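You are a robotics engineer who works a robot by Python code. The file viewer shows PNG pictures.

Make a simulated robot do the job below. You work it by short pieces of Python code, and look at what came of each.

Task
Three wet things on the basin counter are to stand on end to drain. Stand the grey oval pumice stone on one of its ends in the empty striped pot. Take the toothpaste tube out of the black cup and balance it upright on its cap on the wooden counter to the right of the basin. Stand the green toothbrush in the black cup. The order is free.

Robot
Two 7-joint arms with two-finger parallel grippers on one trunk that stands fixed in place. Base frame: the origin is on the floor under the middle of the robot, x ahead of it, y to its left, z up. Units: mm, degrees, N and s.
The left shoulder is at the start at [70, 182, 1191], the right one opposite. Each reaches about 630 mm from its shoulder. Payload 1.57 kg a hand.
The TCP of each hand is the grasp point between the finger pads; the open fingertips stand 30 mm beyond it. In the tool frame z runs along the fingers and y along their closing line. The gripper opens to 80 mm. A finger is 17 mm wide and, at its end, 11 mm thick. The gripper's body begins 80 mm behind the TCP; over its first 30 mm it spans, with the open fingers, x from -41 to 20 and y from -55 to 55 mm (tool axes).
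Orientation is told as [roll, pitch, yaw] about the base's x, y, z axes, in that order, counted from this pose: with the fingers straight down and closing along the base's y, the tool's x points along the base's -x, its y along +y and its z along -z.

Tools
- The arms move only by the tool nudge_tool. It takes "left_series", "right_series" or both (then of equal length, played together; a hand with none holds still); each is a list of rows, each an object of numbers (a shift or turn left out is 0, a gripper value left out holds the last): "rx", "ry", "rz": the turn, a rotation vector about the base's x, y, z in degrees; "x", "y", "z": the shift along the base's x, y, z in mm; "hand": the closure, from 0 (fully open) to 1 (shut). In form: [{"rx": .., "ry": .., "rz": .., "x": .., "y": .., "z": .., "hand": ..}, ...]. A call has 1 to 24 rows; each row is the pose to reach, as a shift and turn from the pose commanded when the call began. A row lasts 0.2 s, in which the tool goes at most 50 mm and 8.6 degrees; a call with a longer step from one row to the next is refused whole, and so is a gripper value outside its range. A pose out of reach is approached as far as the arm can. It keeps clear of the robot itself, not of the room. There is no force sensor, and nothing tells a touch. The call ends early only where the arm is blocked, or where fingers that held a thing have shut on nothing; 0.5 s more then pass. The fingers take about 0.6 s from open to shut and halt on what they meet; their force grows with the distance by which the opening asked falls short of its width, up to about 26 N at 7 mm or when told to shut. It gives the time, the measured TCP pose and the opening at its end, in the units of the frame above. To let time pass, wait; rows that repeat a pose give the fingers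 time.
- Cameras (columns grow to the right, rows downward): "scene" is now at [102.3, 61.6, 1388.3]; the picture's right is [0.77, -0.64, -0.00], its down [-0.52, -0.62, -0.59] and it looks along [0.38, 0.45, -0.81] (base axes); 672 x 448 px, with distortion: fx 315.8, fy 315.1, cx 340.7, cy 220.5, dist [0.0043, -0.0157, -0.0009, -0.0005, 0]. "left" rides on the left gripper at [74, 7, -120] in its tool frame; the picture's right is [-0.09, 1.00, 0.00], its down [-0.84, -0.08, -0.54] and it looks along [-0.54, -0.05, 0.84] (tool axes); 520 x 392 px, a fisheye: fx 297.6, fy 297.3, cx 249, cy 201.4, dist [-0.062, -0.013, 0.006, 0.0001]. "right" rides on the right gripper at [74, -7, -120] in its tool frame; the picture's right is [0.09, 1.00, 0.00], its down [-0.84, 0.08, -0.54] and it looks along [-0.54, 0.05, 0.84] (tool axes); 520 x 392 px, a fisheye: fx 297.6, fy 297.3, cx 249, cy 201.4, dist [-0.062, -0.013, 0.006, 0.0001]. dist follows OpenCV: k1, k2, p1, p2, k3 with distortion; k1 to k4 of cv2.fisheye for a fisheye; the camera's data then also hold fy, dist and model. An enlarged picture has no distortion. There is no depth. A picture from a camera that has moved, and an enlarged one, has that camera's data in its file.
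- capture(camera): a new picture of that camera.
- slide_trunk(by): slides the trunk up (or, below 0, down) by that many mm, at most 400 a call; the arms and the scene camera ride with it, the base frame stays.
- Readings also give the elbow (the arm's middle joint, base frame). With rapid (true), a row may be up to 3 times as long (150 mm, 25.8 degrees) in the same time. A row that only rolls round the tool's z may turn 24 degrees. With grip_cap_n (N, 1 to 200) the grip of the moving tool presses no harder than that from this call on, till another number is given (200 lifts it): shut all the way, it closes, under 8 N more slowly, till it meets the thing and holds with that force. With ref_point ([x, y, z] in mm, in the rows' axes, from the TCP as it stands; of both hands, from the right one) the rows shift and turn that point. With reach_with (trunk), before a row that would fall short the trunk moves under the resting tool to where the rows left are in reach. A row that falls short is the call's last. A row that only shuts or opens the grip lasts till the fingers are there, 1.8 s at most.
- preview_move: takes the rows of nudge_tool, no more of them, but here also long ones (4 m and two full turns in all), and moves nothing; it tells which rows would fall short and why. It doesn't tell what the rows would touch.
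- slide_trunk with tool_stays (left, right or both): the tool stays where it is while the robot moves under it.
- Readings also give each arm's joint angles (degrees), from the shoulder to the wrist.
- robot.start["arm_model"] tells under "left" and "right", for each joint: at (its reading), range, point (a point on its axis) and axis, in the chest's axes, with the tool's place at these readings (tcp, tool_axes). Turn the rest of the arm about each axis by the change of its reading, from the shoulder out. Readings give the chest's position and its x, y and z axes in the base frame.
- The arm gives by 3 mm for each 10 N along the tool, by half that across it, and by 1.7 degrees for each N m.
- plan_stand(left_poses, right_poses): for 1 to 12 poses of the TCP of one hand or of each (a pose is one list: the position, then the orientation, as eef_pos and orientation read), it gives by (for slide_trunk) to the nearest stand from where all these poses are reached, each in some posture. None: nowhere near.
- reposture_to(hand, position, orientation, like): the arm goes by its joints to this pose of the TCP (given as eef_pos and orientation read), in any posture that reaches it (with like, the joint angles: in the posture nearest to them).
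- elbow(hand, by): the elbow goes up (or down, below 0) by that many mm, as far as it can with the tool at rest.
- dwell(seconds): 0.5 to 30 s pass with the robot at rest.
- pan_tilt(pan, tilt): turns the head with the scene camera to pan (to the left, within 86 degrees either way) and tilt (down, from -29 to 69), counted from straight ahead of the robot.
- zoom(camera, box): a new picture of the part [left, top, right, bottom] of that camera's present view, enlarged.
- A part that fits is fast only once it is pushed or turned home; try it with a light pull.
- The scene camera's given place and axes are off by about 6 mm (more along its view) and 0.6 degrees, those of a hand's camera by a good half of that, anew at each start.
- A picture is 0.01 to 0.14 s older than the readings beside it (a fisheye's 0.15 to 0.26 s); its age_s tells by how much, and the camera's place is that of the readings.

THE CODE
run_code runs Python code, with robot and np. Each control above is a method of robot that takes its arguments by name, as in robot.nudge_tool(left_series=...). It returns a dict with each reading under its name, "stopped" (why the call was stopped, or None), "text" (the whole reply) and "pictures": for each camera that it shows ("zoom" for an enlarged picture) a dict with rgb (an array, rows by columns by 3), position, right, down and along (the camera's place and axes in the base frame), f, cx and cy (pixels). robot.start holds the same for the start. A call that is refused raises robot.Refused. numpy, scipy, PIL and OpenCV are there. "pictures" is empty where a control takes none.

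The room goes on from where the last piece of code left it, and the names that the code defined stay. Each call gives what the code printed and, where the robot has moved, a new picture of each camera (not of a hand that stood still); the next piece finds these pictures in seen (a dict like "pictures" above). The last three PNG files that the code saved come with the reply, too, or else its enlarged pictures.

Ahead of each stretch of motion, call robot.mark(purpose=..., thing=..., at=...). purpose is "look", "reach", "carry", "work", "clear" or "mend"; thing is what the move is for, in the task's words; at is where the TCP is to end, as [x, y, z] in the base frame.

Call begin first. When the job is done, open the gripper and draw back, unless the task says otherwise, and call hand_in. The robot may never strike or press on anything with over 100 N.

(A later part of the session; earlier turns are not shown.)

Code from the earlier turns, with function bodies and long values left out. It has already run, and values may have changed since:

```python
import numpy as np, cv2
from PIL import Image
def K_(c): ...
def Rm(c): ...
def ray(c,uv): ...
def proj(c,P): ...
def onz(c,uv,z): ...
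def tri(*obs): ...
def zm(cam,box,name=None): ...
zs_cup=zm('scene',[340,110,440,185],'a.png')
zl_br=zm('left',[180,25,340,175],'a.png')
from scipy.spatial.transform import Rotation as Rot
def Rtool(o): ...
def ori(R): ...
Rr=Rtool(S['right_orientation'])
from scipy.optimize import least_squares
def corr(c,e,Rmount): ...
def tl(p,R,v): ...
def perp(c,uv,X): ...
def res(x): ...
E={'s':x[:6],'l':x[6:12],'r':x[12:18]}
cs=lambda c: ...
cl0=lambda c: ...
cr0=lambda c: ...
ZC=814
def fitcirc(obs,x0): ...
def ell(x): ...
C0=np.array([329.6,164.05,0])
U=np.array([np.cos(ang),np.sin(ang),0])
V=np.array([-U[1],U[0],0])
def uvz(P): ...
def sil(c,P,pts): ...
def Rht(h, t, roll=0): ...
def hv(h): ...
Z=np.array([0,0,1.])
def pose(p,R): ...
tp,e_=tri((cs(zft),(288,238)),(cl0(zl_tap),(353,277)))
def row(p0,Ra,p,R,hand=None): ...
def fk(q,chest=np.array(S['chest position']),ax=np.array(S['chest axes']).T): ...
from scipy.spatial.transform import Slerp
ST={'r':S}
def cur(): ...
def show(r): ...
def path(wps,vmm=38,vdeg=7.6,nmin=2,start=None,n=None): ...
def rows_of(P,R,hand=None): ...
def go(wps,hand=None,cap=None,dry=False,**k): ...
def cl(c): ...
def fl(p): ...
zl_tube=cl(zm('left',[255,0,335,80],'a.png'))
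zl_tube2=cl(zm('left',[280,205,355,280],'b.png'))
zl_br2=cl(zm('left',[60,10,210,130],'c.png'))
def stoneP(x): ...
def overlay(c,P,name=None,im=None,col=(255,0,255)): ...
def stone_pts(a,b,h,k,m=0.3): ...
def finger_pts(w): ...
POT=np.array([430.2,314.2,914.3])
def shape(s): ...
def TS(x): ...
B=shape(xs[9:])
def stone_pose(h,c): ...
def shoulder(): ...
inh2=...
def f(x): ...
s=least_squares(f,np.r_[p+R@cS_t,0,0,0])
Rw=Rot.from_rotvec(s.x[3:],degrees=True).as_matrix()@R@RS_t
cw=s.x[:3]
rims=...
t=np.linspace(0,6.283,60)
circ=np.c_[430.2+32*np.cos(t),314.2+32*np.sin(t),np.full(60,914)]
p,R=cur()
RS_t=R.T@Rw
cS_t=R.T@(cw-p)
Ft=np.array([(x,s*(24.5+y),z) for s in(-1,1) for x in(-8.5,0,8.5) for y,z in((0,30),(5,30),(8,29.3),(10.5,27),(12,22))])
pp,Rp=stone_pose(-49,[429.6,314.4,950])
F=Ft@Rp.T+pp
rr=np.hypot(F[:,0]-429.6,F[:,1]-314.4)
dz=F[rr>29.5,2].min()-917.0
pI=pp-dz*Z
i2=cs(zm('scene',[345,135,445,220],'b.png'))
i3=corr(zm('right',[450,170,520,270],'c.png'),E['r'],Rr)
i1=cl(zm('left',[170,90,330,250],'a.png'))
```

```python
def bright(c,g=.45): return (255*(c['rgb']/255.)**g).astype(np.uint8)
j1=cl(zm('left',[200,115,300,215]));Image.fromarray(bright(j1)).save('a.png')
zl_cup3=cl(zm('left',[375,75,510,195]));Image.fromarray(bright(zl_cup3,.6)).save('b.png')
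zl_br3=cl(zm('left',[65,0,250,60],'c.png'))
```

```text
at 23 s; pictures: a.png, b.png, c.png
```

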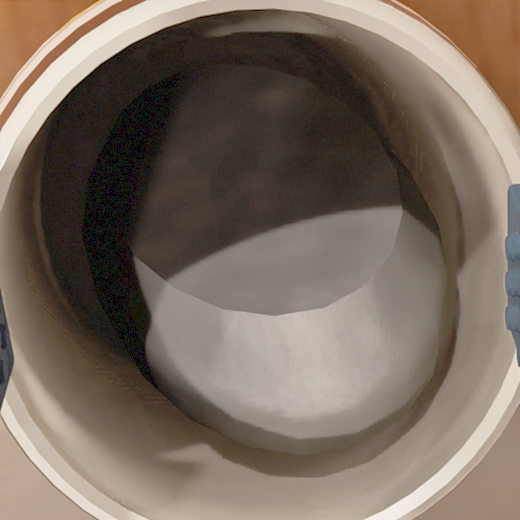

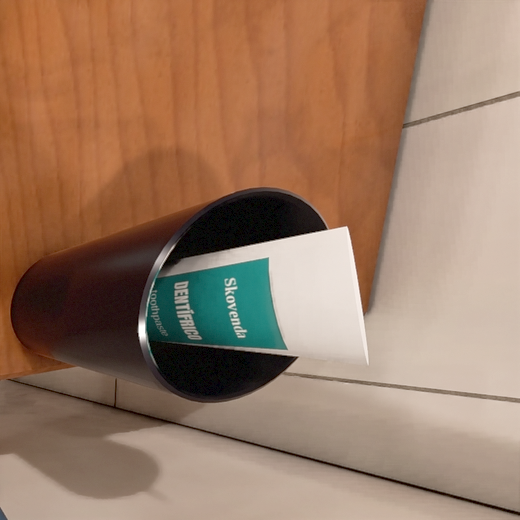

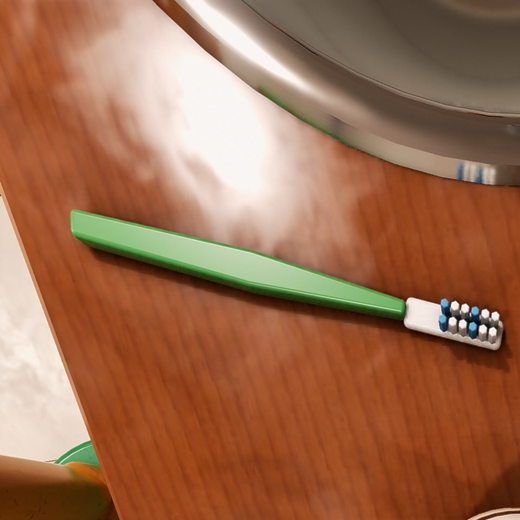

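```python
face=[(133,250),(165,281),(215,306),(275,316),(330,308),(372,282),(396,243),(403,206),(392,160),(370,122),(335,93),(290,72),(245,64)]
outl=[(146,350),(160,390),(200,422),(250,445),(305,454),(360,438),(405,402),(433,355),(445,290),(440,240)]
t=np.linspace(0,2*np.pi,48,endpoint=False)
def f(x):
    R_=Rot.from_rotvec(x[3:6],degrees=True).as_matrix()@Rw
    Fc=np.c_[42.7*x[6]*np.cos(t),26.3*x[6]*np.sin(t),np.full(48,-11.)]
    return np.r_[sil(j1,Fc@R_.T+x[:3],face),sil(j1,B@R_.T+x[:3],outl)*.5,((B@R_.T+x[:3])[:,2].min()-821)*.2]
s=least_squares(f,[424,320,866,15,12,0,.8]);print(s.x,np.abs(s.fun).max())
R_=Rot.from_rotvec(s.x[3:6],degrees=True).as_matrix()@Rw;print(R_,'tilt',np.degrees(np.arccos(-R_[2,0])))
BB=B@R_.T+s.x[:3];print('r max lower/upper',[np.hypot(*(BB[m]-[429.6,314.4,0]).T[:2]).max() for m in(BB[:,2]<860,BB[:,2]>860)],BB[:,2].max())
overlay(j1,BB,'a.png',im=bright(j1));
print('crimp',tri((zl_cup3,(346,227)),(zl_tube2,(352,429)),(zl_tube,(270,380)),(cs(zs_cup),(260,80))),tri((zl_cup3,(367,365)),(zl_tube2,(275,392)),(zl_tube,(240,475)),(cs(zs_cup),(377,60))))
print('brush',tri((zl_br3,(73,221)),(cl0(zl_br),(124,99))),tri((zl_br3,(405,306)),(cl0(zl_br),(284,397)),(zl_br2,(297,322))))
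```

```text
[435.65 316.14 855.94   9.39  22.66  10.13   0.81] 1.0071504568195906
[[-0.43  0.62  0.66]
 [ 0.22  0.78 -0.59]
 [-0.88 -0.11 -0.47]] tilt 28.90197974068425
r max lower/upper [np.float64(34.31988057991495), np.float64(36.32472456062218)] 893.8399256925393
crimp (array([526.38, 448.91, 957.18]), [0.4, 1.4, 1.5, 0.7]) (array([567.41, 429.76, 956.93]), [0.2, 1.1, 1.5, 0.9])
brush (array([202.9 , 334.2 , 823.27]), [0.1, 0.1]) (array([323.71, 389.39, 823.41]), [0.7, 0.9, 0.2])
at 23 s; pictures: a.png
```

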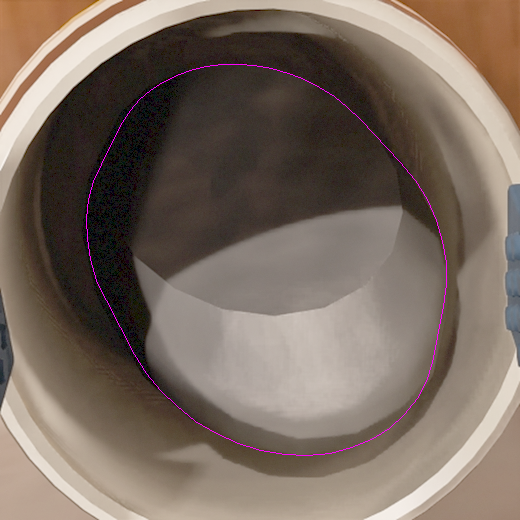

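```python
CUP=np.array([547.2,439.4,921.5]);TUBE={'xy':np.array([546.9,439.3]),'top':957}
def box(x,y,z,n=4): return np.array([(a,b,c) for a in np.linspace(*x,n) for b in np.linspace(*y,n+2) for c in np.linspace(*z,n)])
def cyl(r,zs): return np.array([(r*np.cos(a),r*np.sin(a),z) for a in np.linspace(0,6.28,16) for z in zs])
BODY=np.vstack([box((-41,20),(-57,57),(-110,-80)),box((-60,-20),(-30,30),(-135,-80)),box((-10,10),(-62,62),(-80,-55)),cyl(42,[-120,-140,-160]),cyl(42,[-190,-210,-240])])
CAMB=box((62,102),(-15,29),(-148,-106))
def dcyl(P,xy,r,top):
    a=np.hypot(P[:,0]-xy[0],P[:,1]-xy[1])-r;b=P[:,2]-top
    return np.where((a<0)&(b<0),np.maximum(a,b),np.hypot(np.maximum(a,0),np.maximum(b,0))).min()
def clear(P):
    q=uvz(P);a=np.maximum(q[:,1]+104,0);b=np.maximum(q[:,2]-1042,0);c=np.maximum(32-q[:,0],0)
    return np.array([dcyl(P,POT,39,915),dcyl(P,CUP,39,922),dcyl(P,TUBE['xy'],23,TUBE['top']),np.sqrt(a*a+b*b+c*c).min(),(q[:,1]+158).min(),P[:,2].min()-ZC,np.hypot(*(P-tp).T[:2]).min()-13])
def check(P,R,w=60,step=2):
    print('pot cup tube wall glass counter tap | fingers | reach')
    for i in sorted(set(list(range(0,len(P),step))+[len(P)-1])):
        p,r=P[i],R[i]
        print(i,p.round(0),clear(np.vstack([BODY,CAMB])@r.T+p).round(0),clear(finger_pts(w)@r.T+p)[[0,1,2,5]].round(0),round(np.linalg.norm(p-210*r[:,2]-shoulder())))
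RT=Rht(62,56);pT=np.array([546.9,439.3,950])-16*RT[:,2];preT=pT-42*RT[:,2]
p,R=cur();sl=Slerp([0,1],Rot.from_matrix([R,RT]));w0=p-210*R[:,2];w1=preT-210*RT[:,2]
wps=[]
for s_,up in((.15,30),(.35,42),(.6,38),(.8,22),(1,0)):
    r=sl(s_).as_matrix();wps.append((w0+(w1-w0)*s_+up*Z+210*r[:,2],r))
P,R=path(wps);check(P,R);go(wps,dry=True)
```

```text
pot cup tube wall glass counter tap | fingers | reach
0 [437. 309. 958.] [ 89. 126. 115.  45.  85. 186. 288.] [  6.  88. 101. 107.] 389
2 [458. 308. 973.] [101. 139. 122.  36.  82. 196. 294.] [ 18.  79.  88. 119.] 390
4 [481. 312. 980.] [101. 145. 124.  27.  74. 197. 303.] [ 23.  71.  72. 124.] 389
6 [500. 320. 985.] [103. 148. 125.  21.  72. 196. 315.] [ 38.  65.  58. 126.] 386
8 [516. 332. 989.] [107. 145. 123.  18.  68. 195. 328.] [ 62.  60.  45. 130.] 385
10 [527. 346. 990.] [103. 138. 119.  22.  70. 193. 334.] [ 83.  55.  35. 134.] 381
12 [532. 362. 989.] [ 82. 128. 111.  30.  77. 182. 326.] [ 98.  49.  26. 137.] 379
14 [532. 379. 987.] [ 64. 116. 102.  37.  87. 163. 318.] [100.  44.  18. 142.] 378
16 [526. 394. 983.] [ 46. 105.  93.  44.  86. 146. 307.] [ 93.  37.  16. 144.] 377
17 [524. 397. 982.] [ 42. 103.  91.  46.  86. 143. 305.] [ 91.  37.  17. 145.] 377
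18 rows; every row is in reach
at 23 s; pictures: scene
```

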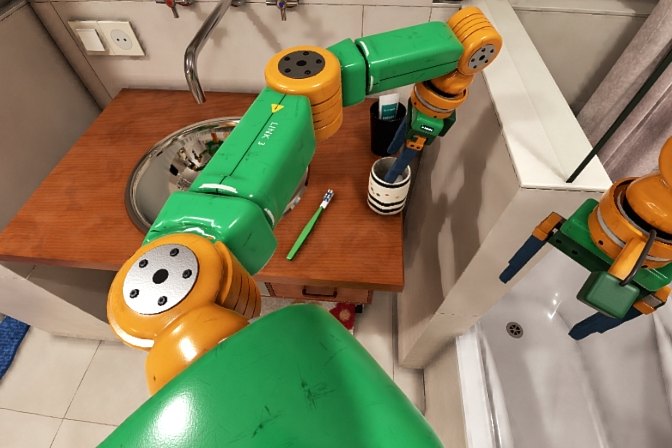

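```python
wps=[]
for s_,up,lv in((.15,34,14),(.35,44,28),(.6,38,28),(.8,22,15),(1,0,0)):
    r=sl(s_).as_matrix();wps.append((w0+(w1-w0)*s_+up*Z+lv*V+210*r[:,2],r))
P,R=path(wps);check(P,R,64,3)
robot.mark(purpose='reach',thing='toothpaste tube',at=fl(pT))
go(wps,hand=[.31,.31,.2,.2,.2])
k1=cl(zm('left',[170,20,330,190],'a.png'))
print(proj(k1,[[526.4,448.9,957.2],[567.4,429.8,956.9]]))
k2=cs(zm('scene',[345,85,445,220],'b.png'))
```

```text
pot cup tube wall glass counter tap | fingers | reach
0 [435. 311. 959.] [ 90. 127. 115.  48.  88. 187. 285.] [  7.  86.  99. 108.] 388
3 [456. 323. 981.] [102. 144. 123.  50.  96. 201. 280.] [ 24.  72.  75. 125.] 379
6 [479. 341. 986.] [ 97. 148. 124.  51. 101. 197. 287.] [ 27.  63.  50. 127.] 371
9 [502. 359. 990.] [ 98. 140. 120.  46.  97. 194. 308.] [ 58.  57.  36. 132.] 367
12 [520. 376. 989.] [ 81. 125. 109.  47.  95. 182. 308.] [ 92.  47.  25. 137.] 370
15 [524. 391. 985.] [ 54. 110.  96.  48.  93. 153. 306.] [ 97.  38.  20. 143.] 373
17 [524. 397. 982.] [ 42. 103.  91.  46.  86. 143. 305.] [ 91.  37.  19. 145.] 377
18 rows; every row is in reach
stopped: None t 27.3 pos [524.6, 395.8, 982.8] ori [-0.2, -55.8, 62.4] w 62.8 
 q [85.8, 41.0, -89.4, 67.0, 31.7, -86.8, 91.9] elbow [247.1, 307.8, 1114.5] chest [3.9, 1.5, 1126.6]
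[[343.21 439.23]
 [170.92 453.48]]
at 27 s; pictures: scene, left, a.png, b.png
```

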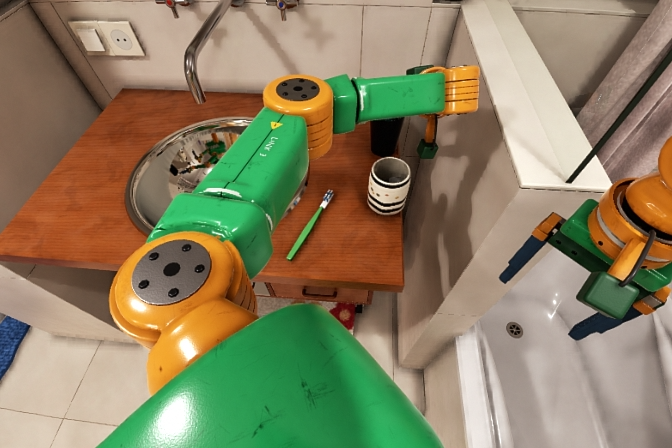

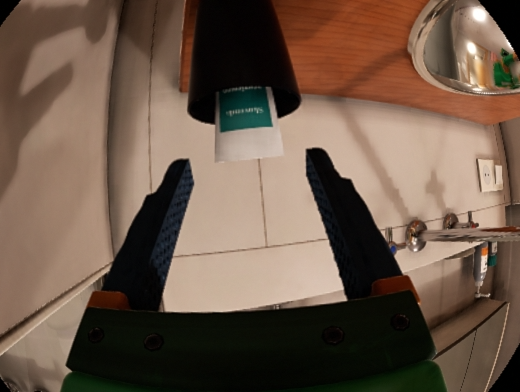

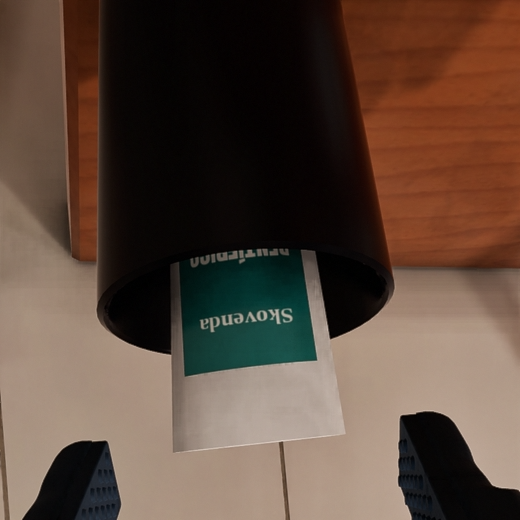

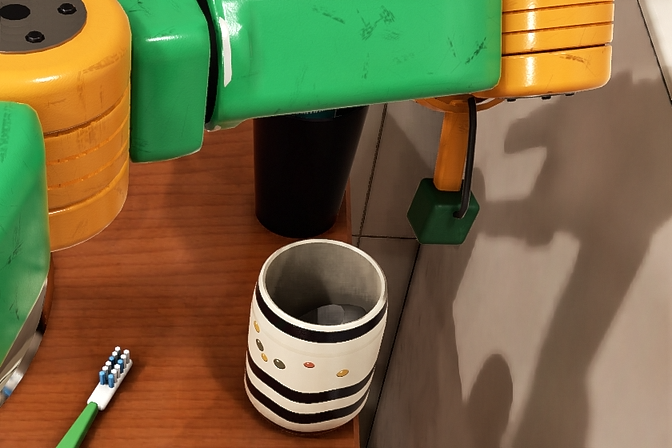

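```python
pT=np.array([546.7,439.6,949.5])-16*RT[:,2]
P,R=path([(pT,RT)],vmm=15);rows=rows_of(P,R);rows.append(dict(rows[-1],hand=1.0))
show(robot.nudge_tool(left_series=rows,grip_cap_n=9));print(pT)
k1=cl(zm('left',[170,60,330,230],'a.png'))
k3=corr(zm('right',[450,200,520,320],'b.png'),E['r'],Rr)
pG,RG=cur()
```

```text
stopped: None t 30.5 pos [540.9, 428.1, 956.7] ori [0.2, -56.0, 61.7] w 45.1 
 q [82.2, 37.8, -89.0, 51.4, 30.8, -74.3, 87.7] elbow [256.2, 300.8, 1101.1] chest [4.0, 1.5, 1126.6]
[540.47 427.89 958.45]
at 30 s; pictures: scene, left, a.png, b.png
```

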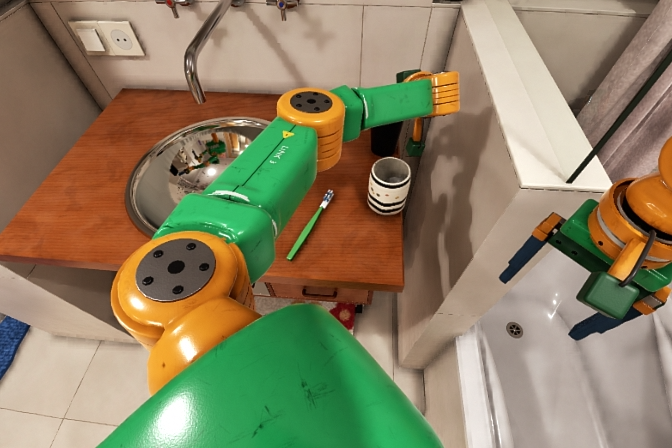

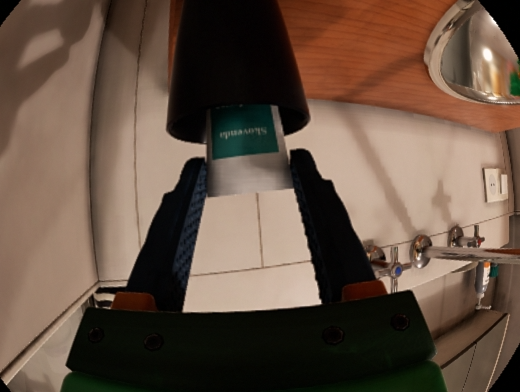

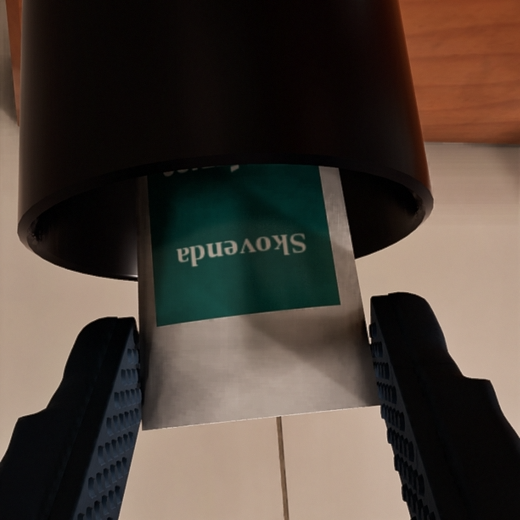

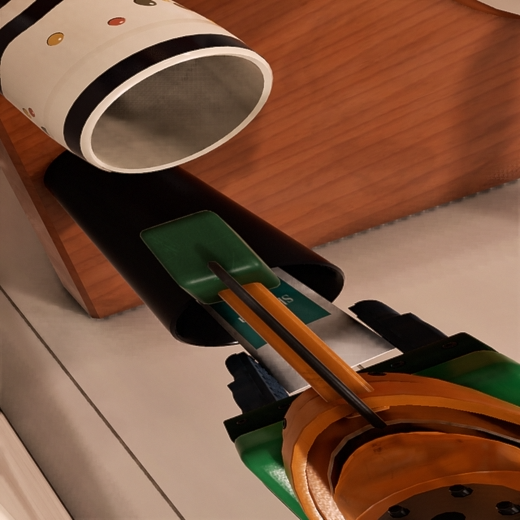

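```python
spot=C0+372*U+152*V;print(spot)
off_t=RG.T@(np.array([546.7,439.6,956.5])-pG)
RP=Rot.from_euler('z',-8,degrees=True).as_matrix()@RG
pP=np.array([spot[0],spot[1],956.5])-RP@off_t
robot.mark(purpose='carry',thing='toothpaste tube',at=fl(pP-5*Z))
d=pP-pG;Rm_=Rot.from_euler('z',-4,degrees=True).as_matrix()@RG
wps=[(pG+108*Z,RG),(pG+.08*d+124*Z,RG),(pG+.5*d+126*Z,Rm_),(pG+.88*d+90*Z,RP),(pP+12*Z,RP)]
P,R=path(wps,vmm=24);check(P,R,45,1)
go(wps,vmm=24)
m1=cl(zm('left',[130,0,340,215],'a.png'))
m2=cs(zm('scene',[290,75,400,160],'b.png'))
m3=corr(zm('right',[470,190,520,290],'c.png'),E['r'],Rr)
```

```text
[483.82 535.14   0.  ]
pot cup tube wall glass counter tap | fingers | reach
0 [541. 428. 970.] [ 30.  75.  55.  56.  96. 131. 295.] [101.  24.  -1. 132.] 401
1 [541. 428. 994.] [ 54.  98.  73.  56.  96. 154. 295.] [120.  48.  13. 156.] 399
2 [ 541.  428. 1019.] [ 78. 122.  94.  60.  96. 179. 295.] [141.  73.  38. 181.] 399
3 [ 541.  428. 1042.] [102. 145. 116.  69.  96. 203. 295.] [161.  97.  62. 205.] 400
4 [ 541.  428. 1065.] [125. 168. 137.  77.  96. 226. 295.] [180. 120.  85. 228.] 403
5 [ 533.  440. 1081.] [141. 175. 151.  98. 113. 242. 280.] [197. 135. 100. 243.] 399
6 [ 518.  462. 1082.] [142. 170. 150. 124. 145. 243. 254.] [206. 137. 102. 245.] 388
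7 [ 505.  482. 1082.] [141. 167. 148. 146. 175. 242. 229.] [209. 136. 102. 244.] 380
8 [ 492.  501. 1067.] [128. 157. 133. 163. 203. 228. 207.] [202. 123.  94. 229.] 372
9 [ 484.  513. 1047.] [112. 146. 114. 173. 222. 207. 192.] [189. 107.  83. 209.] 366
10 [ 480.  519. 1026.] [ 96. 127.  94. 176. 229. 187. 185.] [174.  90.  73. 188.] 365
11 [ 478.  523. 1002.] [ 78. 103.  72. 179. 233. 163. 181.] [158.  73.  59. 164.] 364
12 [477. 524. 980.] [ 64.  81.  53. 181. 235. 141. 179.] [144.  59.  51. 142.] 365
13 [476. 525. 969.] [ 57.  70.  44. 182. 236. 129. 179.] [137.  51.  47. 131.] 366
14 rows; every row is in reach
stopped: stopped in row 7 (left hand): the held thing left the tool; the commanded pose is now the measured one t 33.4 pos [526.9, 450.0, 1082.4] ori [-0.2, -56.1, 60.6] w 15.3 
 q [98.2, 44.1, -84.2, 56.8, 35.4, -83.6, 70.1] elbow [240.8, 318.2, 1157.0] chest [3.6, 2.3, 1130.0]
at 34 s; pictures: scene, left, a.png, b.png, c.png
```

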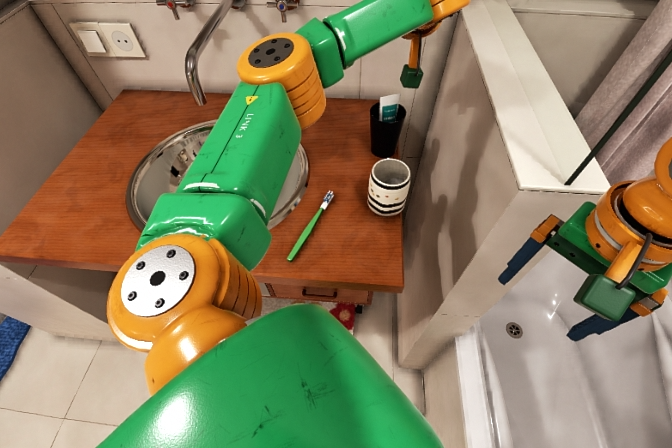

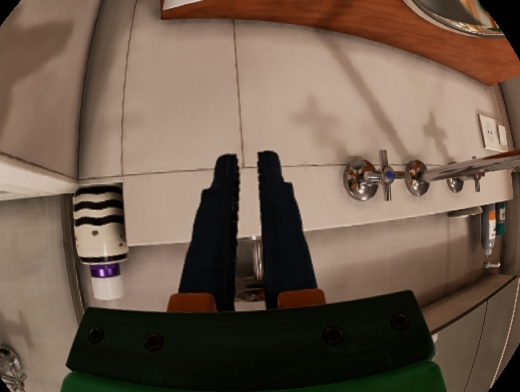

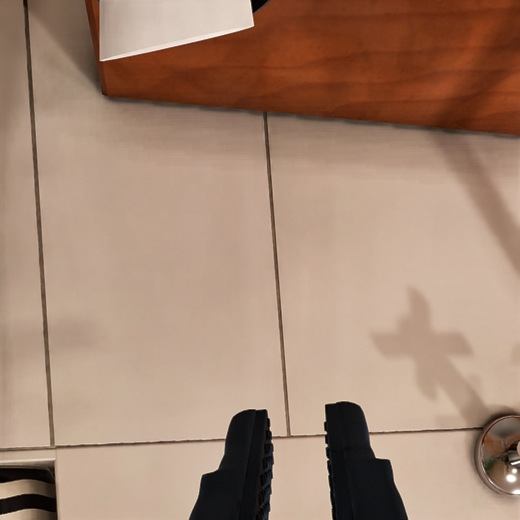

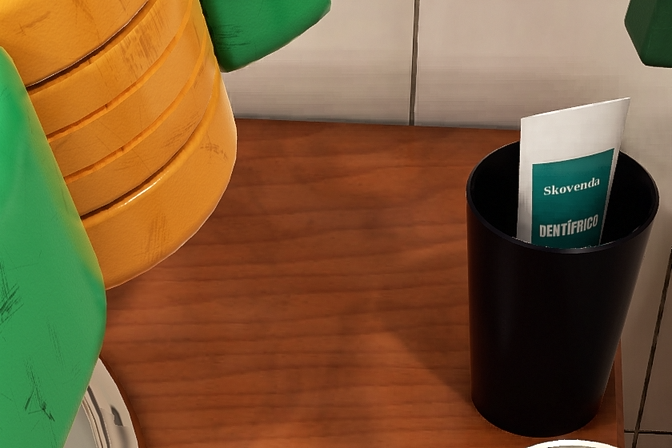

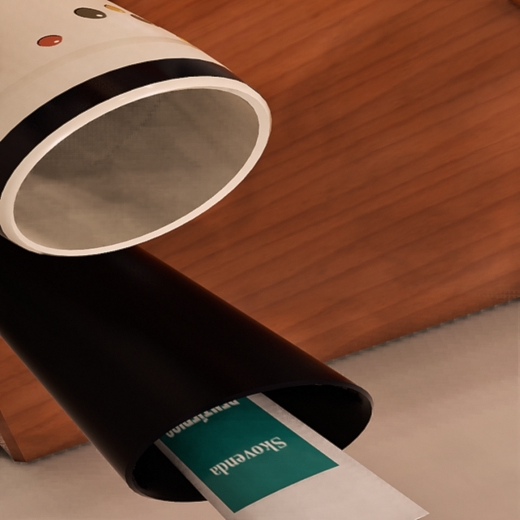

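```python
print(ST['r']['text'])
old=[[526.4,448.9,957.2],[567.4,429.8,956.9]]
print(proj(m1,old),proj(m2,old),proj(m3,old))
print(tri((m1,(254,26)),(m2,(521,118)),(m3,(429,514))),tri((m1,(100,61)),(m2,(630,97))))
n2=cs(zm('scene',[352,85,430,160]))
t=np.linspace(0,6.283,60);overlay(n2,np.c_[547.2+38.6*np.cos(t),439.4+38.6*np.sin(t),np.full(60,921.5)],'a.png');print(proj(n2,old))
n1=cl(zm('left',[140,0,250,60],'b.png'));print(proj(n1,old))
r=robot.capture(camera='left');print(r.get('left_grip_width'),r['text'])
```

```text
t: 33.4
left_eef_pos: [526.9, 450.0, 1082.4]
left_orientation: [-0.2, -56.1, 60.6]
left_grip_width: 15.3
left_joint angles: [98.2, 44.1, -84.2, 56.8, 35.4, -83.6, 70.1]
left_elbow: [240.8, 318.2, 1157.0]
right_eef_pos: [368.1, 13.6, 989.8]
right_orientation: [-0.1, 0.1, 0.0]
right_grip_width: 80.2
right_joint angles: [96.7, 3.0, -80.4, 75.5, -86.0, 101.3, -106.6]
right_elbow: [284.1, -171.6, 1160.1]
left joints allow a turn about the tool's z of: [250.0, -110.0]
trunk travel left (down, up): [-767.0, 173.0]
chest position: [3.6, 2.3, 1130.0]
chest axes: [[1.0, 0.0, -0.0033], [0.0, 1.0, -0.0018], [0.0033, 0.0018, 1.0]]
head pan, tilt: [50.0, 53.9]
stopped in row 7 (left hand): the held thing left the tool; the commanded pose is now the measured one
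[[266.71  19.37]
 [107.42  49.54]] [[516.36 123.05]
 [626.44 105.45]] [[436.81 509.41]
 [282.85 569.55]]
(array([530.06, 449.55, 956.97]), [0.9, 0.6, 0.5]) (array([569.03, 429.22, 959.95]), [0.7, 0.7])
[[265.81  79.98]
 [390.51  60.04]]
[[453.07  76.52]
 [139.9  134.09]]
None taken
at 34 s; pictures: a.png, b.png
```

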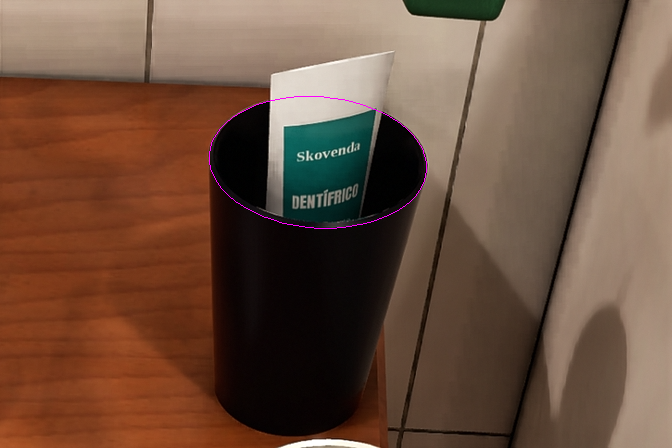

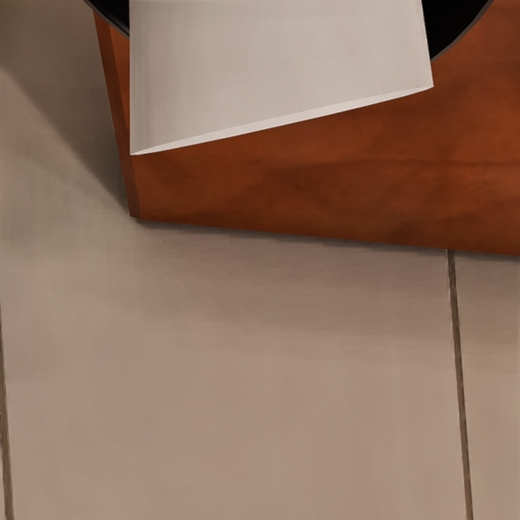

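```python
def onplane(c,uv,p0,n):
    d=ray(c,uv);return c['position']+d*((np.array(p0)-c['position'])@n)/(d@n)
n_=hv(65)
for uv in [(142,430),(381,405),(138,178),(340,168),(157,326),(340,304)]:
    P=onplane(k1,uv,[546.9,439.3,957],n_);print(uv,P,RG.T@(P-pG))
print('k3',proj(k3,old),tri((k1,(381,405)),(k3,(402,352))))
A_,ea=tri((n1,(434,87)),(n2,(271,73)),(m3,(429,514)));B_,eb=tri((n1,(131,154)),(n2,(395,51)));print(A_,ea,B_,eb,np.linalg.norm(A_-B_))
print(onz(n1,[(434,87),(131,154)],957),onz(n2,[(271,73),(395,51)],957))
print('back corner',proj(n1,[721.1,558.4,814.5]))
r=robot.capture(camera='left');Image.fromarray(r['pictures']['left']['rgb']).save('a.png')
Image.fromarray(bright(k1)).resize((1040,1040)).save('b.png');Image.fromarray(bright(k3)[230:480,200:450]).resize((750,750)).save('c.png')
```

```text
(142, 430) [565.88 430.45 956.18] [ -7.35 -20.93  11.75]
(381, 405) [524.63 449.68 955.19] [-5.06 24.52 10.29]
(138, 178) [563.3  431.65 907.68] [ 32.96 -18.17  38.75]
(340, 168) [528.27 447.99 910.13] [32.16 20.42 35.66]
(157, 326) [561.88 432.31 936.54] [  9.08 -16.56  22.54]
(340, 304) [530.12 447.13 935.68] [10.92 18.44 21.47]
k3 [[390.17 351.89]
 [281.57 394.31]] (array([529.82, 462.22, 954.49]), [0.2, 0.2])
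[529.64 449.45 957.24] [0.7, 0.9, 0.3] [567.13 428.06 961.2 ] [0.2, 0.2] 43.3489037587315
[[529.53 448.75 957.  ]
 [571.02 431.05 957.  ]] [[530.83 450.96 957.  ]
 [572.39 432.51 957.  ]]
back corner [136.41 225.11]
at 34 s; pictures: a.png, b.png, c.png
```

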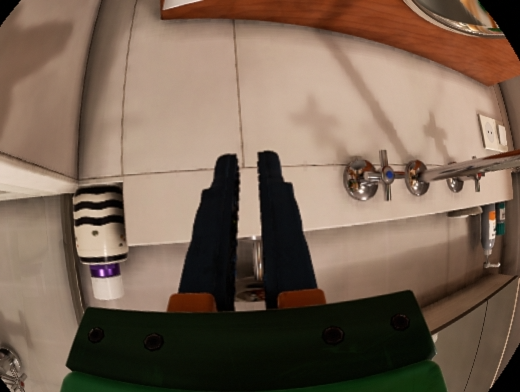

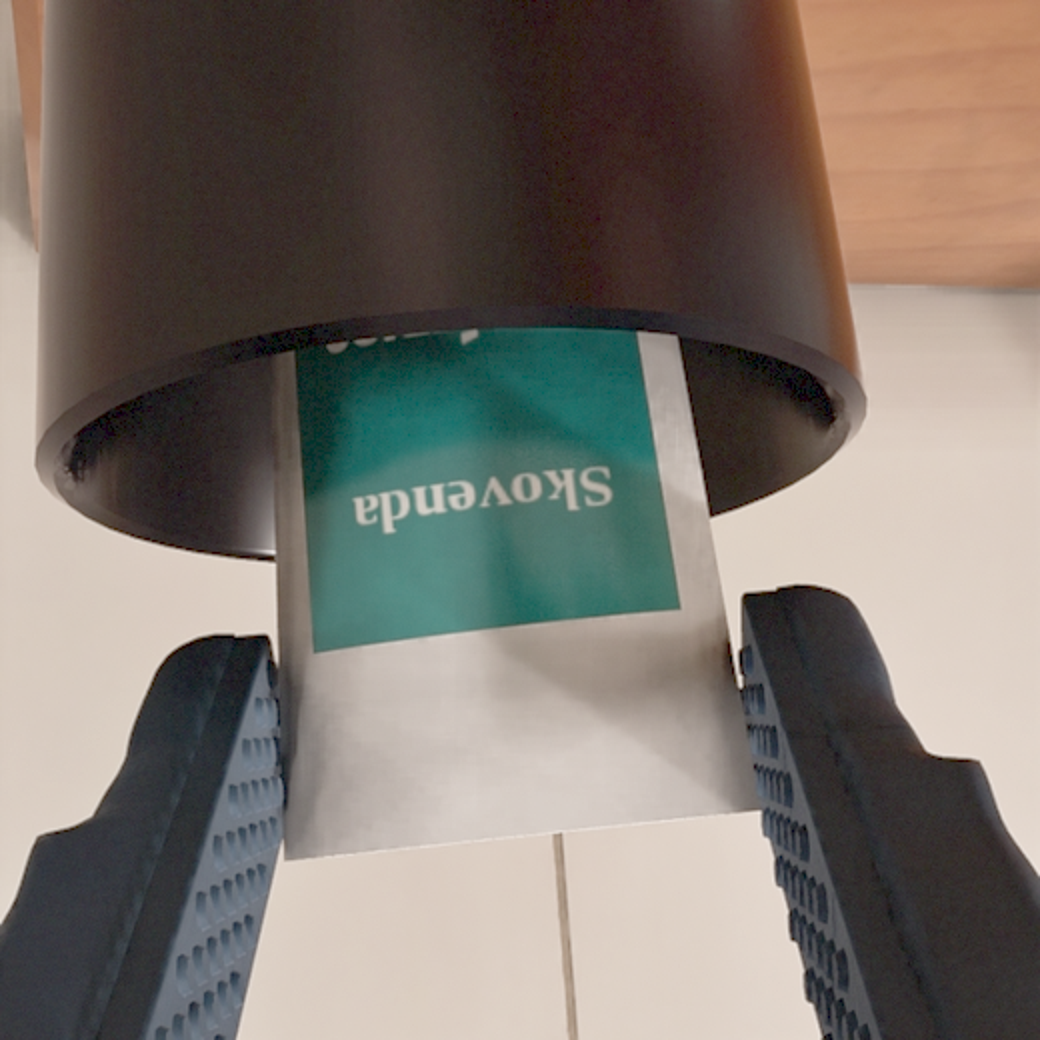

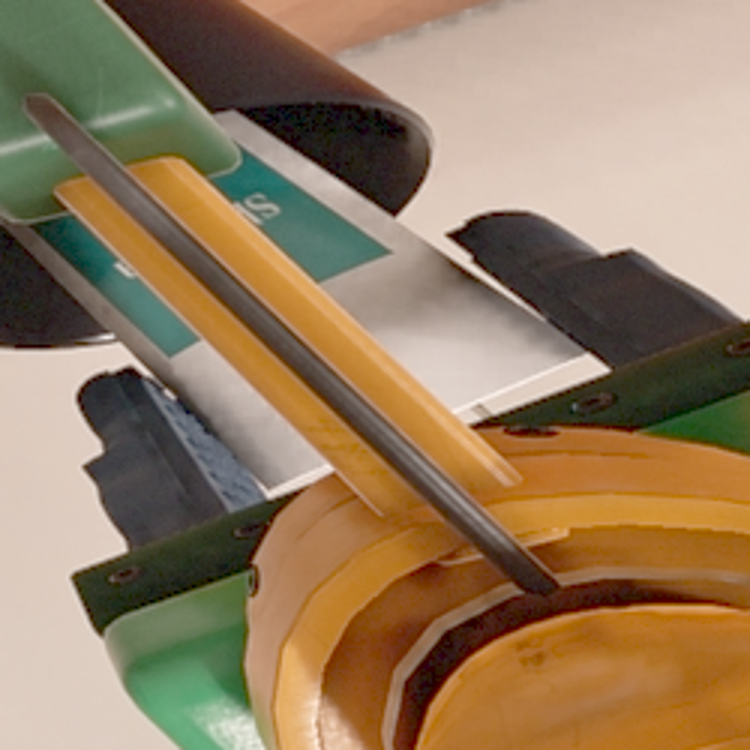

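```python
TUBE['xy']=np.array([550.0,440.0])
RT=Rht(64,58);pT=np.array([549.8,440.0,953.5])-13*RT[:,2]
robot.mark(purpose='mend',thing='toothpaste tube',at=fl(pT))
wps=[(pT+35*Z-8*RT[:,2],RT),(pT,RT,1.5)]
P,R=path(wps,vmm=22);check(P,R,64,2)
go(wps,vmm=22,hand=0.2)
k1=cl(zm('left',[170,60,330,230]));Image.fromarray(bright(k1)).resize((1040,1040)).save('a.png');print(pT)
k3=corr(zm('right',[450,200,520,320],'b.png'),E['r'],Rr)
```

```text
pot cup tube wall glass counter tap | fingers | reach
0 [ 530.  444. 1070.] [129. 164. 140. 100. 119. 230. 275.] [189. 125.  90. 232.] 393
2 [ 538.  428. 1028.] [ 85. 131. 103.  64.  96. 186. 293.] [147.  83.  48. 191.] 396
4 [543. 424. 992.] [ 46.  95.  73.  49.  84. 147. 301.] [115.  47.  15. 155.] 403
6 [545. 428. 965.] [ 20.  69.  52.  46.  86. 121. 300.] [ 95.  20.   8. 128.] 409
7 [545. 430. 960.] [ 15.  63.  48.  44.  87. 116. 299.] [ 92.  15.   9. 123.] 410
8 rows; every row is in reach
stopped: None t 36.5 pos [544.6, 428.8, 960.8] ori [0.0, -58.1, 63.8] w 63.9 
 q [80.3, 33.4, -85.8, 44.4, 26.4, -73.7, 87.9] elbow [262.5, 285.0, 1100.9] chest [3.9, 2.0, 1130.0]
[544.97 430.09 960.39]
at 36 s; pictures: scene, left, a.png, b.png
```

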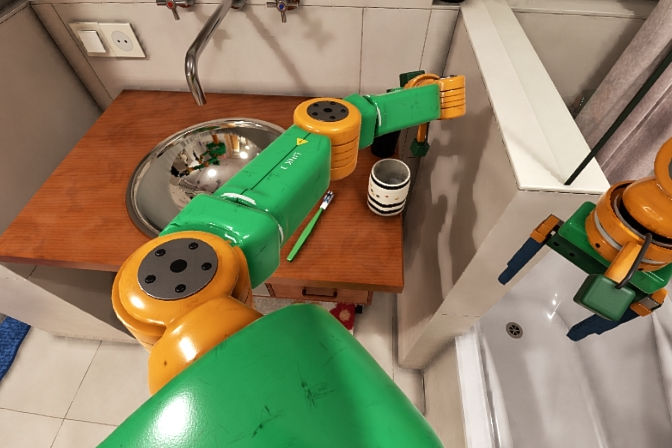

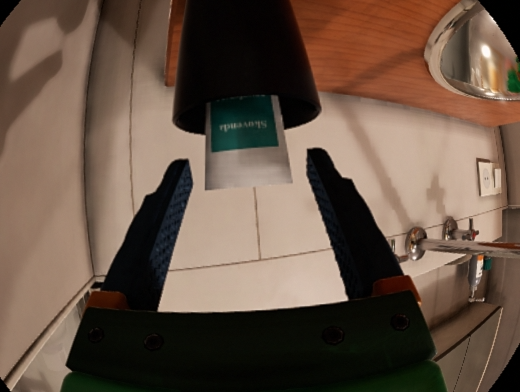

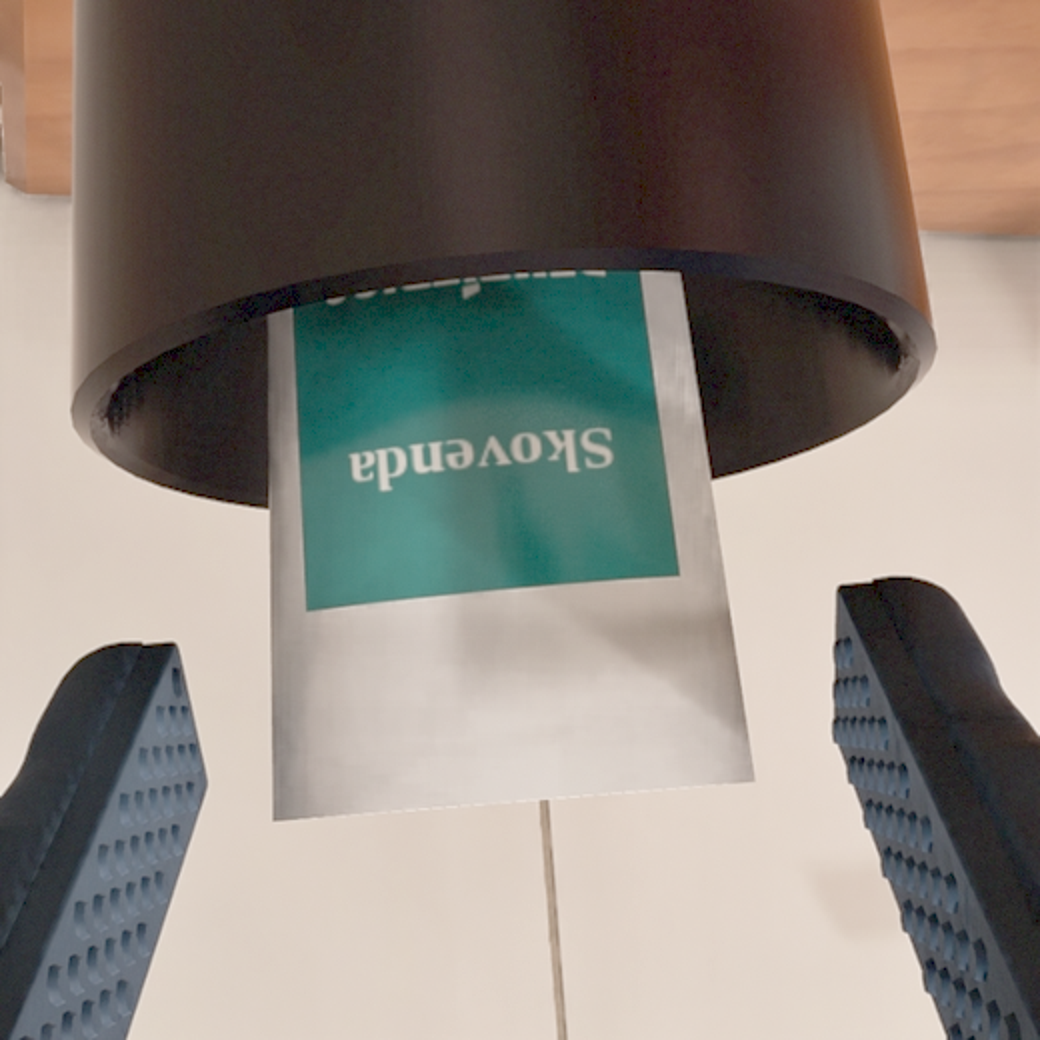

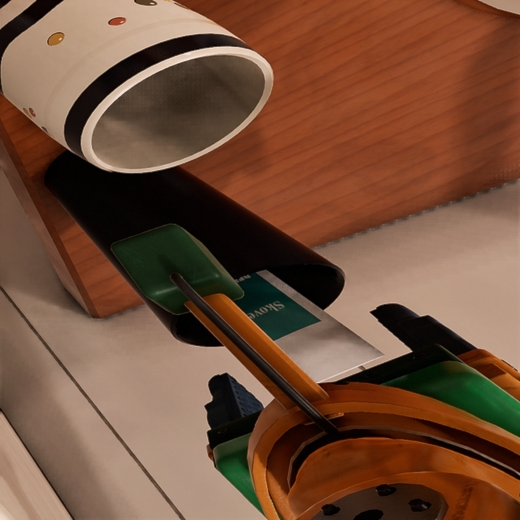

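```python
p,R=cur()
for uv in [(137,410),(377,390.5)]:
    P=onplane(k1,uv,[550,440,957],hv(66.5));print(uv,P,R.T@(P-p))
for v in [(8.5,-33,30),(8.5,33,30),(-8.5,-33,30),(-8.5,33,30)]: print(proj(k1,tl(p,R,v))*2)
```

```text
(137, 410) [570.53 431.07 955.26] [ -2.42 -22.26  14.38]
(377, 390.5) [529.   449.13 955.23] [-1.27 22.98 12.58]
[167.91 654.87]
[832.5  599.48]
[200.45 802.27]
[829.46 752.35]
at 36 s; pictures: none, as the robot has not moved
```

```python
pG,RG=cur()
show(robot.nudge_tool(left_series=[{'hand':1.0},{'z':5},{'z':13},{'z':20}],grip_cap_n=25))
k4=cl(zm('left',[170,60,330,230]));Image.fromarray(bright(k4)).resize((1040,1040)).save('a.png')
```

```text
stopped: None t 38.0 pos [545.1, 429.0, 980.8] ori [-0.1, -58.3, 63.9] w 44.6 
 q [82.6, 34.7, -84.9, 47.3, 26.6, -76.6, 86.0] elbow [261.0, 288.8, 1107.3] chest [4.1, 2.2, 1130.0]
at 38 s; pictures: scene, left, a.png
```

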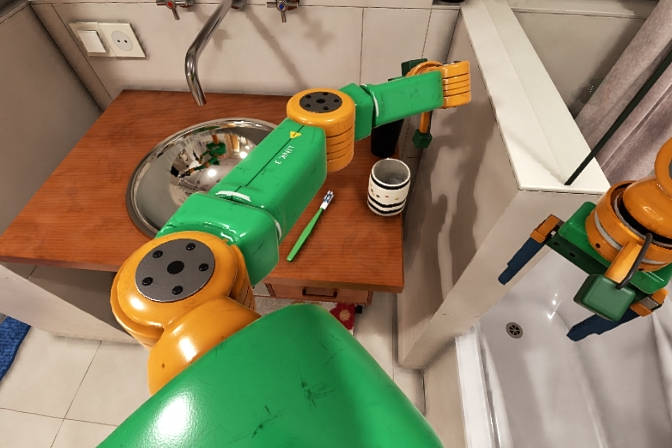

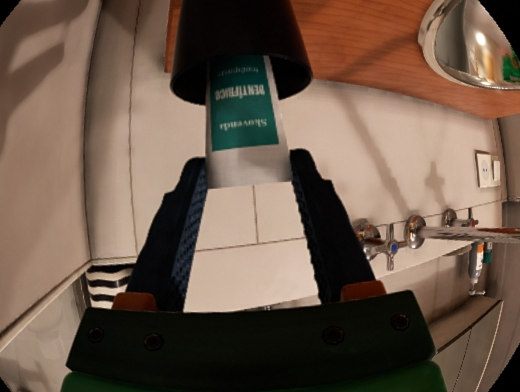

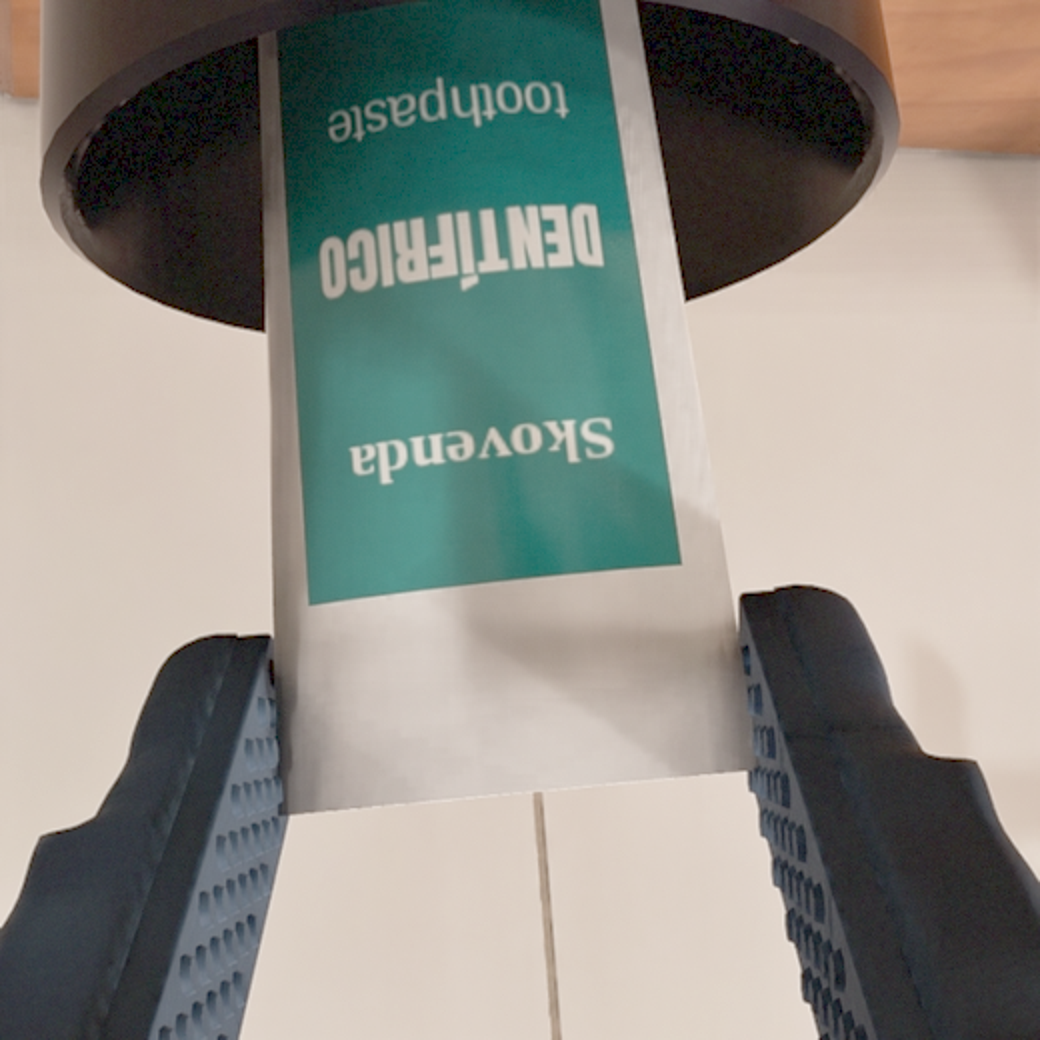

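```python
import time
def shift(a,b,box):
    x0,y0,x1,y1=box;A=cv2.cvtColor(a['rgb'],cv2.COLOR_RGB2GRAY)[y0:y1,x0:x1].astype(np.float32);B_=cv2.cvtColor(b['rgb'],cv2.COLOR_RGB2GRAY)[y0:y1,x0:x1].astype(np.float32)
    return cv2.phaseCorrelate(A,B_,cv2.createHanningWindow(A.shape[::-1],cv2.CV_32F))
print('grip+lift',shift(k1,k4,(140,185,350,320)))
show(robot.dwell(seconds=0.6))
k5=cl(zm('left',[170,60,330,230]));print('after',shift(k4,k5,(140,185,350,320)))
```

```text
grip+lift ((0.12350014699975986, -3.7210048962935502), 0.8763338342779131)
stopped: None t 38.6 pos [545.0, 429.5, 981.1] ori [-0.1, -58.3, 63.9] w 44.6 
 q [82.7, 34.8, -84.9, 47.3, 26.6, -76.6, 85.9] elbow [261.0, 288.8, 1107.3] chest [4.1, 2.2, 1130.0]
after ((0.03350649000336148, 0.475910052900673), 0.9395843856455695)
at 39 s; pictures: scene, 132_zoom.png
```

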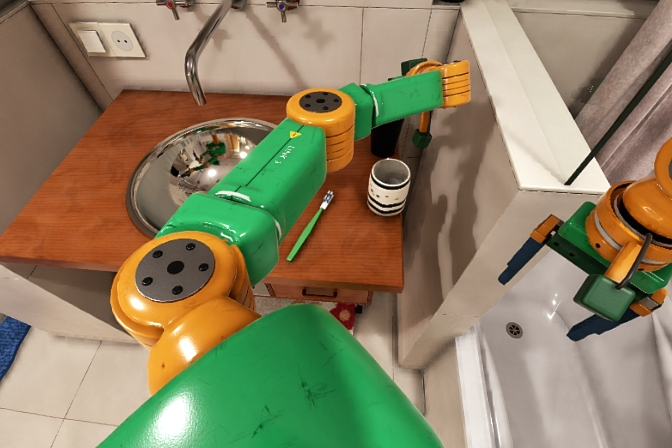

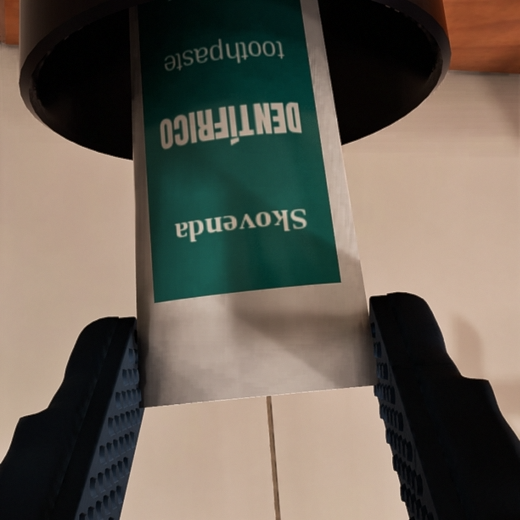

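```python
off_t=RG.T@(np.array([549.8,440.1,956.0])-pG)
RP=Rot.from_euler('z',-8,degrees=True).as_matrix()@RG
pP=np.array([spot[0],spot[1],956.0])-RP@off_t
robot.mark(purpose='carry',thing='toothpaste tube',at=fl(pP-5*Z))
go([(pG+118*Z+[-2,0,0],RG)],vmm=15)
k6=cl(zm('left',[170,60,330,230]));print('after',shift(k5,k6,(140,185,350,320)))
m1=cl(zm('left',[130,0,340,215],'a.png'))
m2=cs(zm('scene',[320,0,470,130],'b.png'))
m3=corr(zm('right',[440,250,520,392],'c.png'),E['r'],Rr)
```

```text
8 rows; every row is in reach
stopped: None t 40.7 pos [542.5, 428.4, 1078.5] ori [0.1, -58.1, 63.9] w 44.6 
 q [96.6, 34.3, -84.4, 46.6, 31.3, -84.0, 73.9] elbow [260.5, 287.1, 1152.0] chest [3.7, 1.2, 1130.8]
after ((-0.005208429726195618, 0.5311309249676839), 0.9118206796005103)
at 41 s; pictures: scene, left, a.png, b.png, c.png
```

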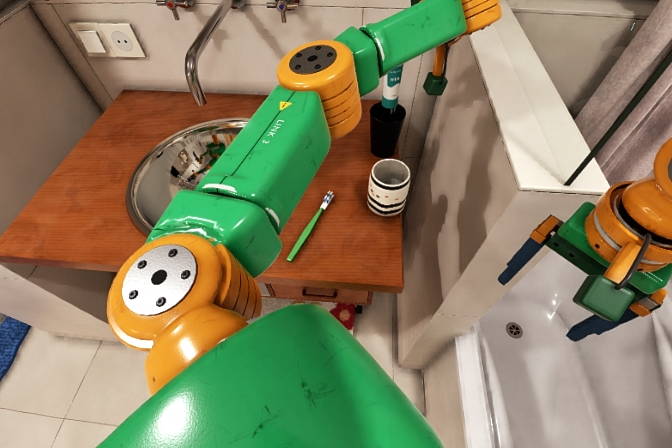

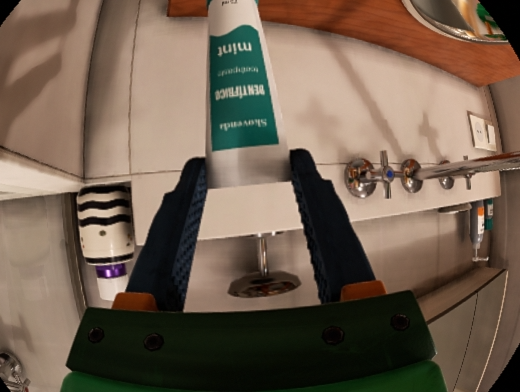

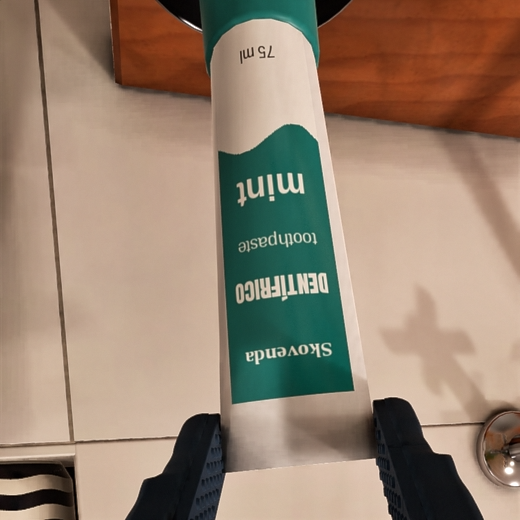

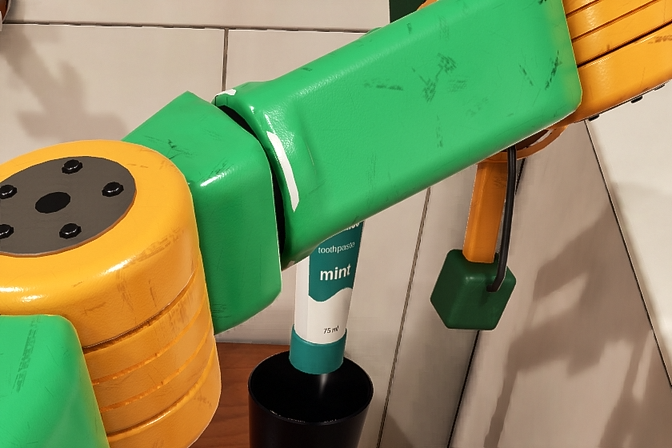

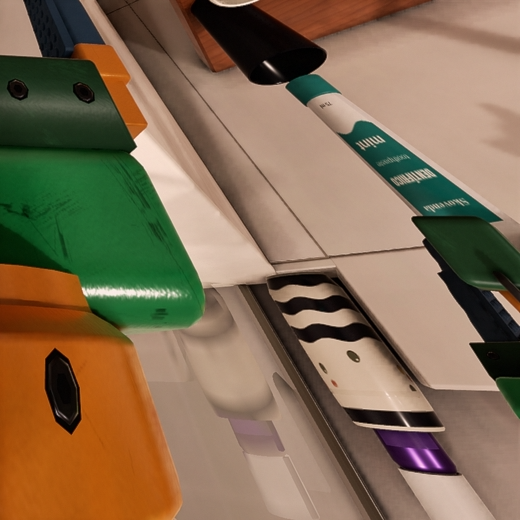

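```python
q1=cs(zm('scene',[362,68,422,118],'a.png'))
PR=corr(robot.capture(camera='right')['pictures']['right'],E['r'],Rr);uv=proj(PR,[548,440,950]);print(uv)
q2=corr(zm('right',[int(uv[0]-30),int(uv[1]-28),min(520,int(uv[0]+24)),int(uv[1]+26)],'b.png'),E['r'],Rr)
q3=cl(zm('left',[195,0,275,50],'c.png'))
```

```text
[501.58 301.03]
at 41 s; pictures: a.png, b.png, c.png
```

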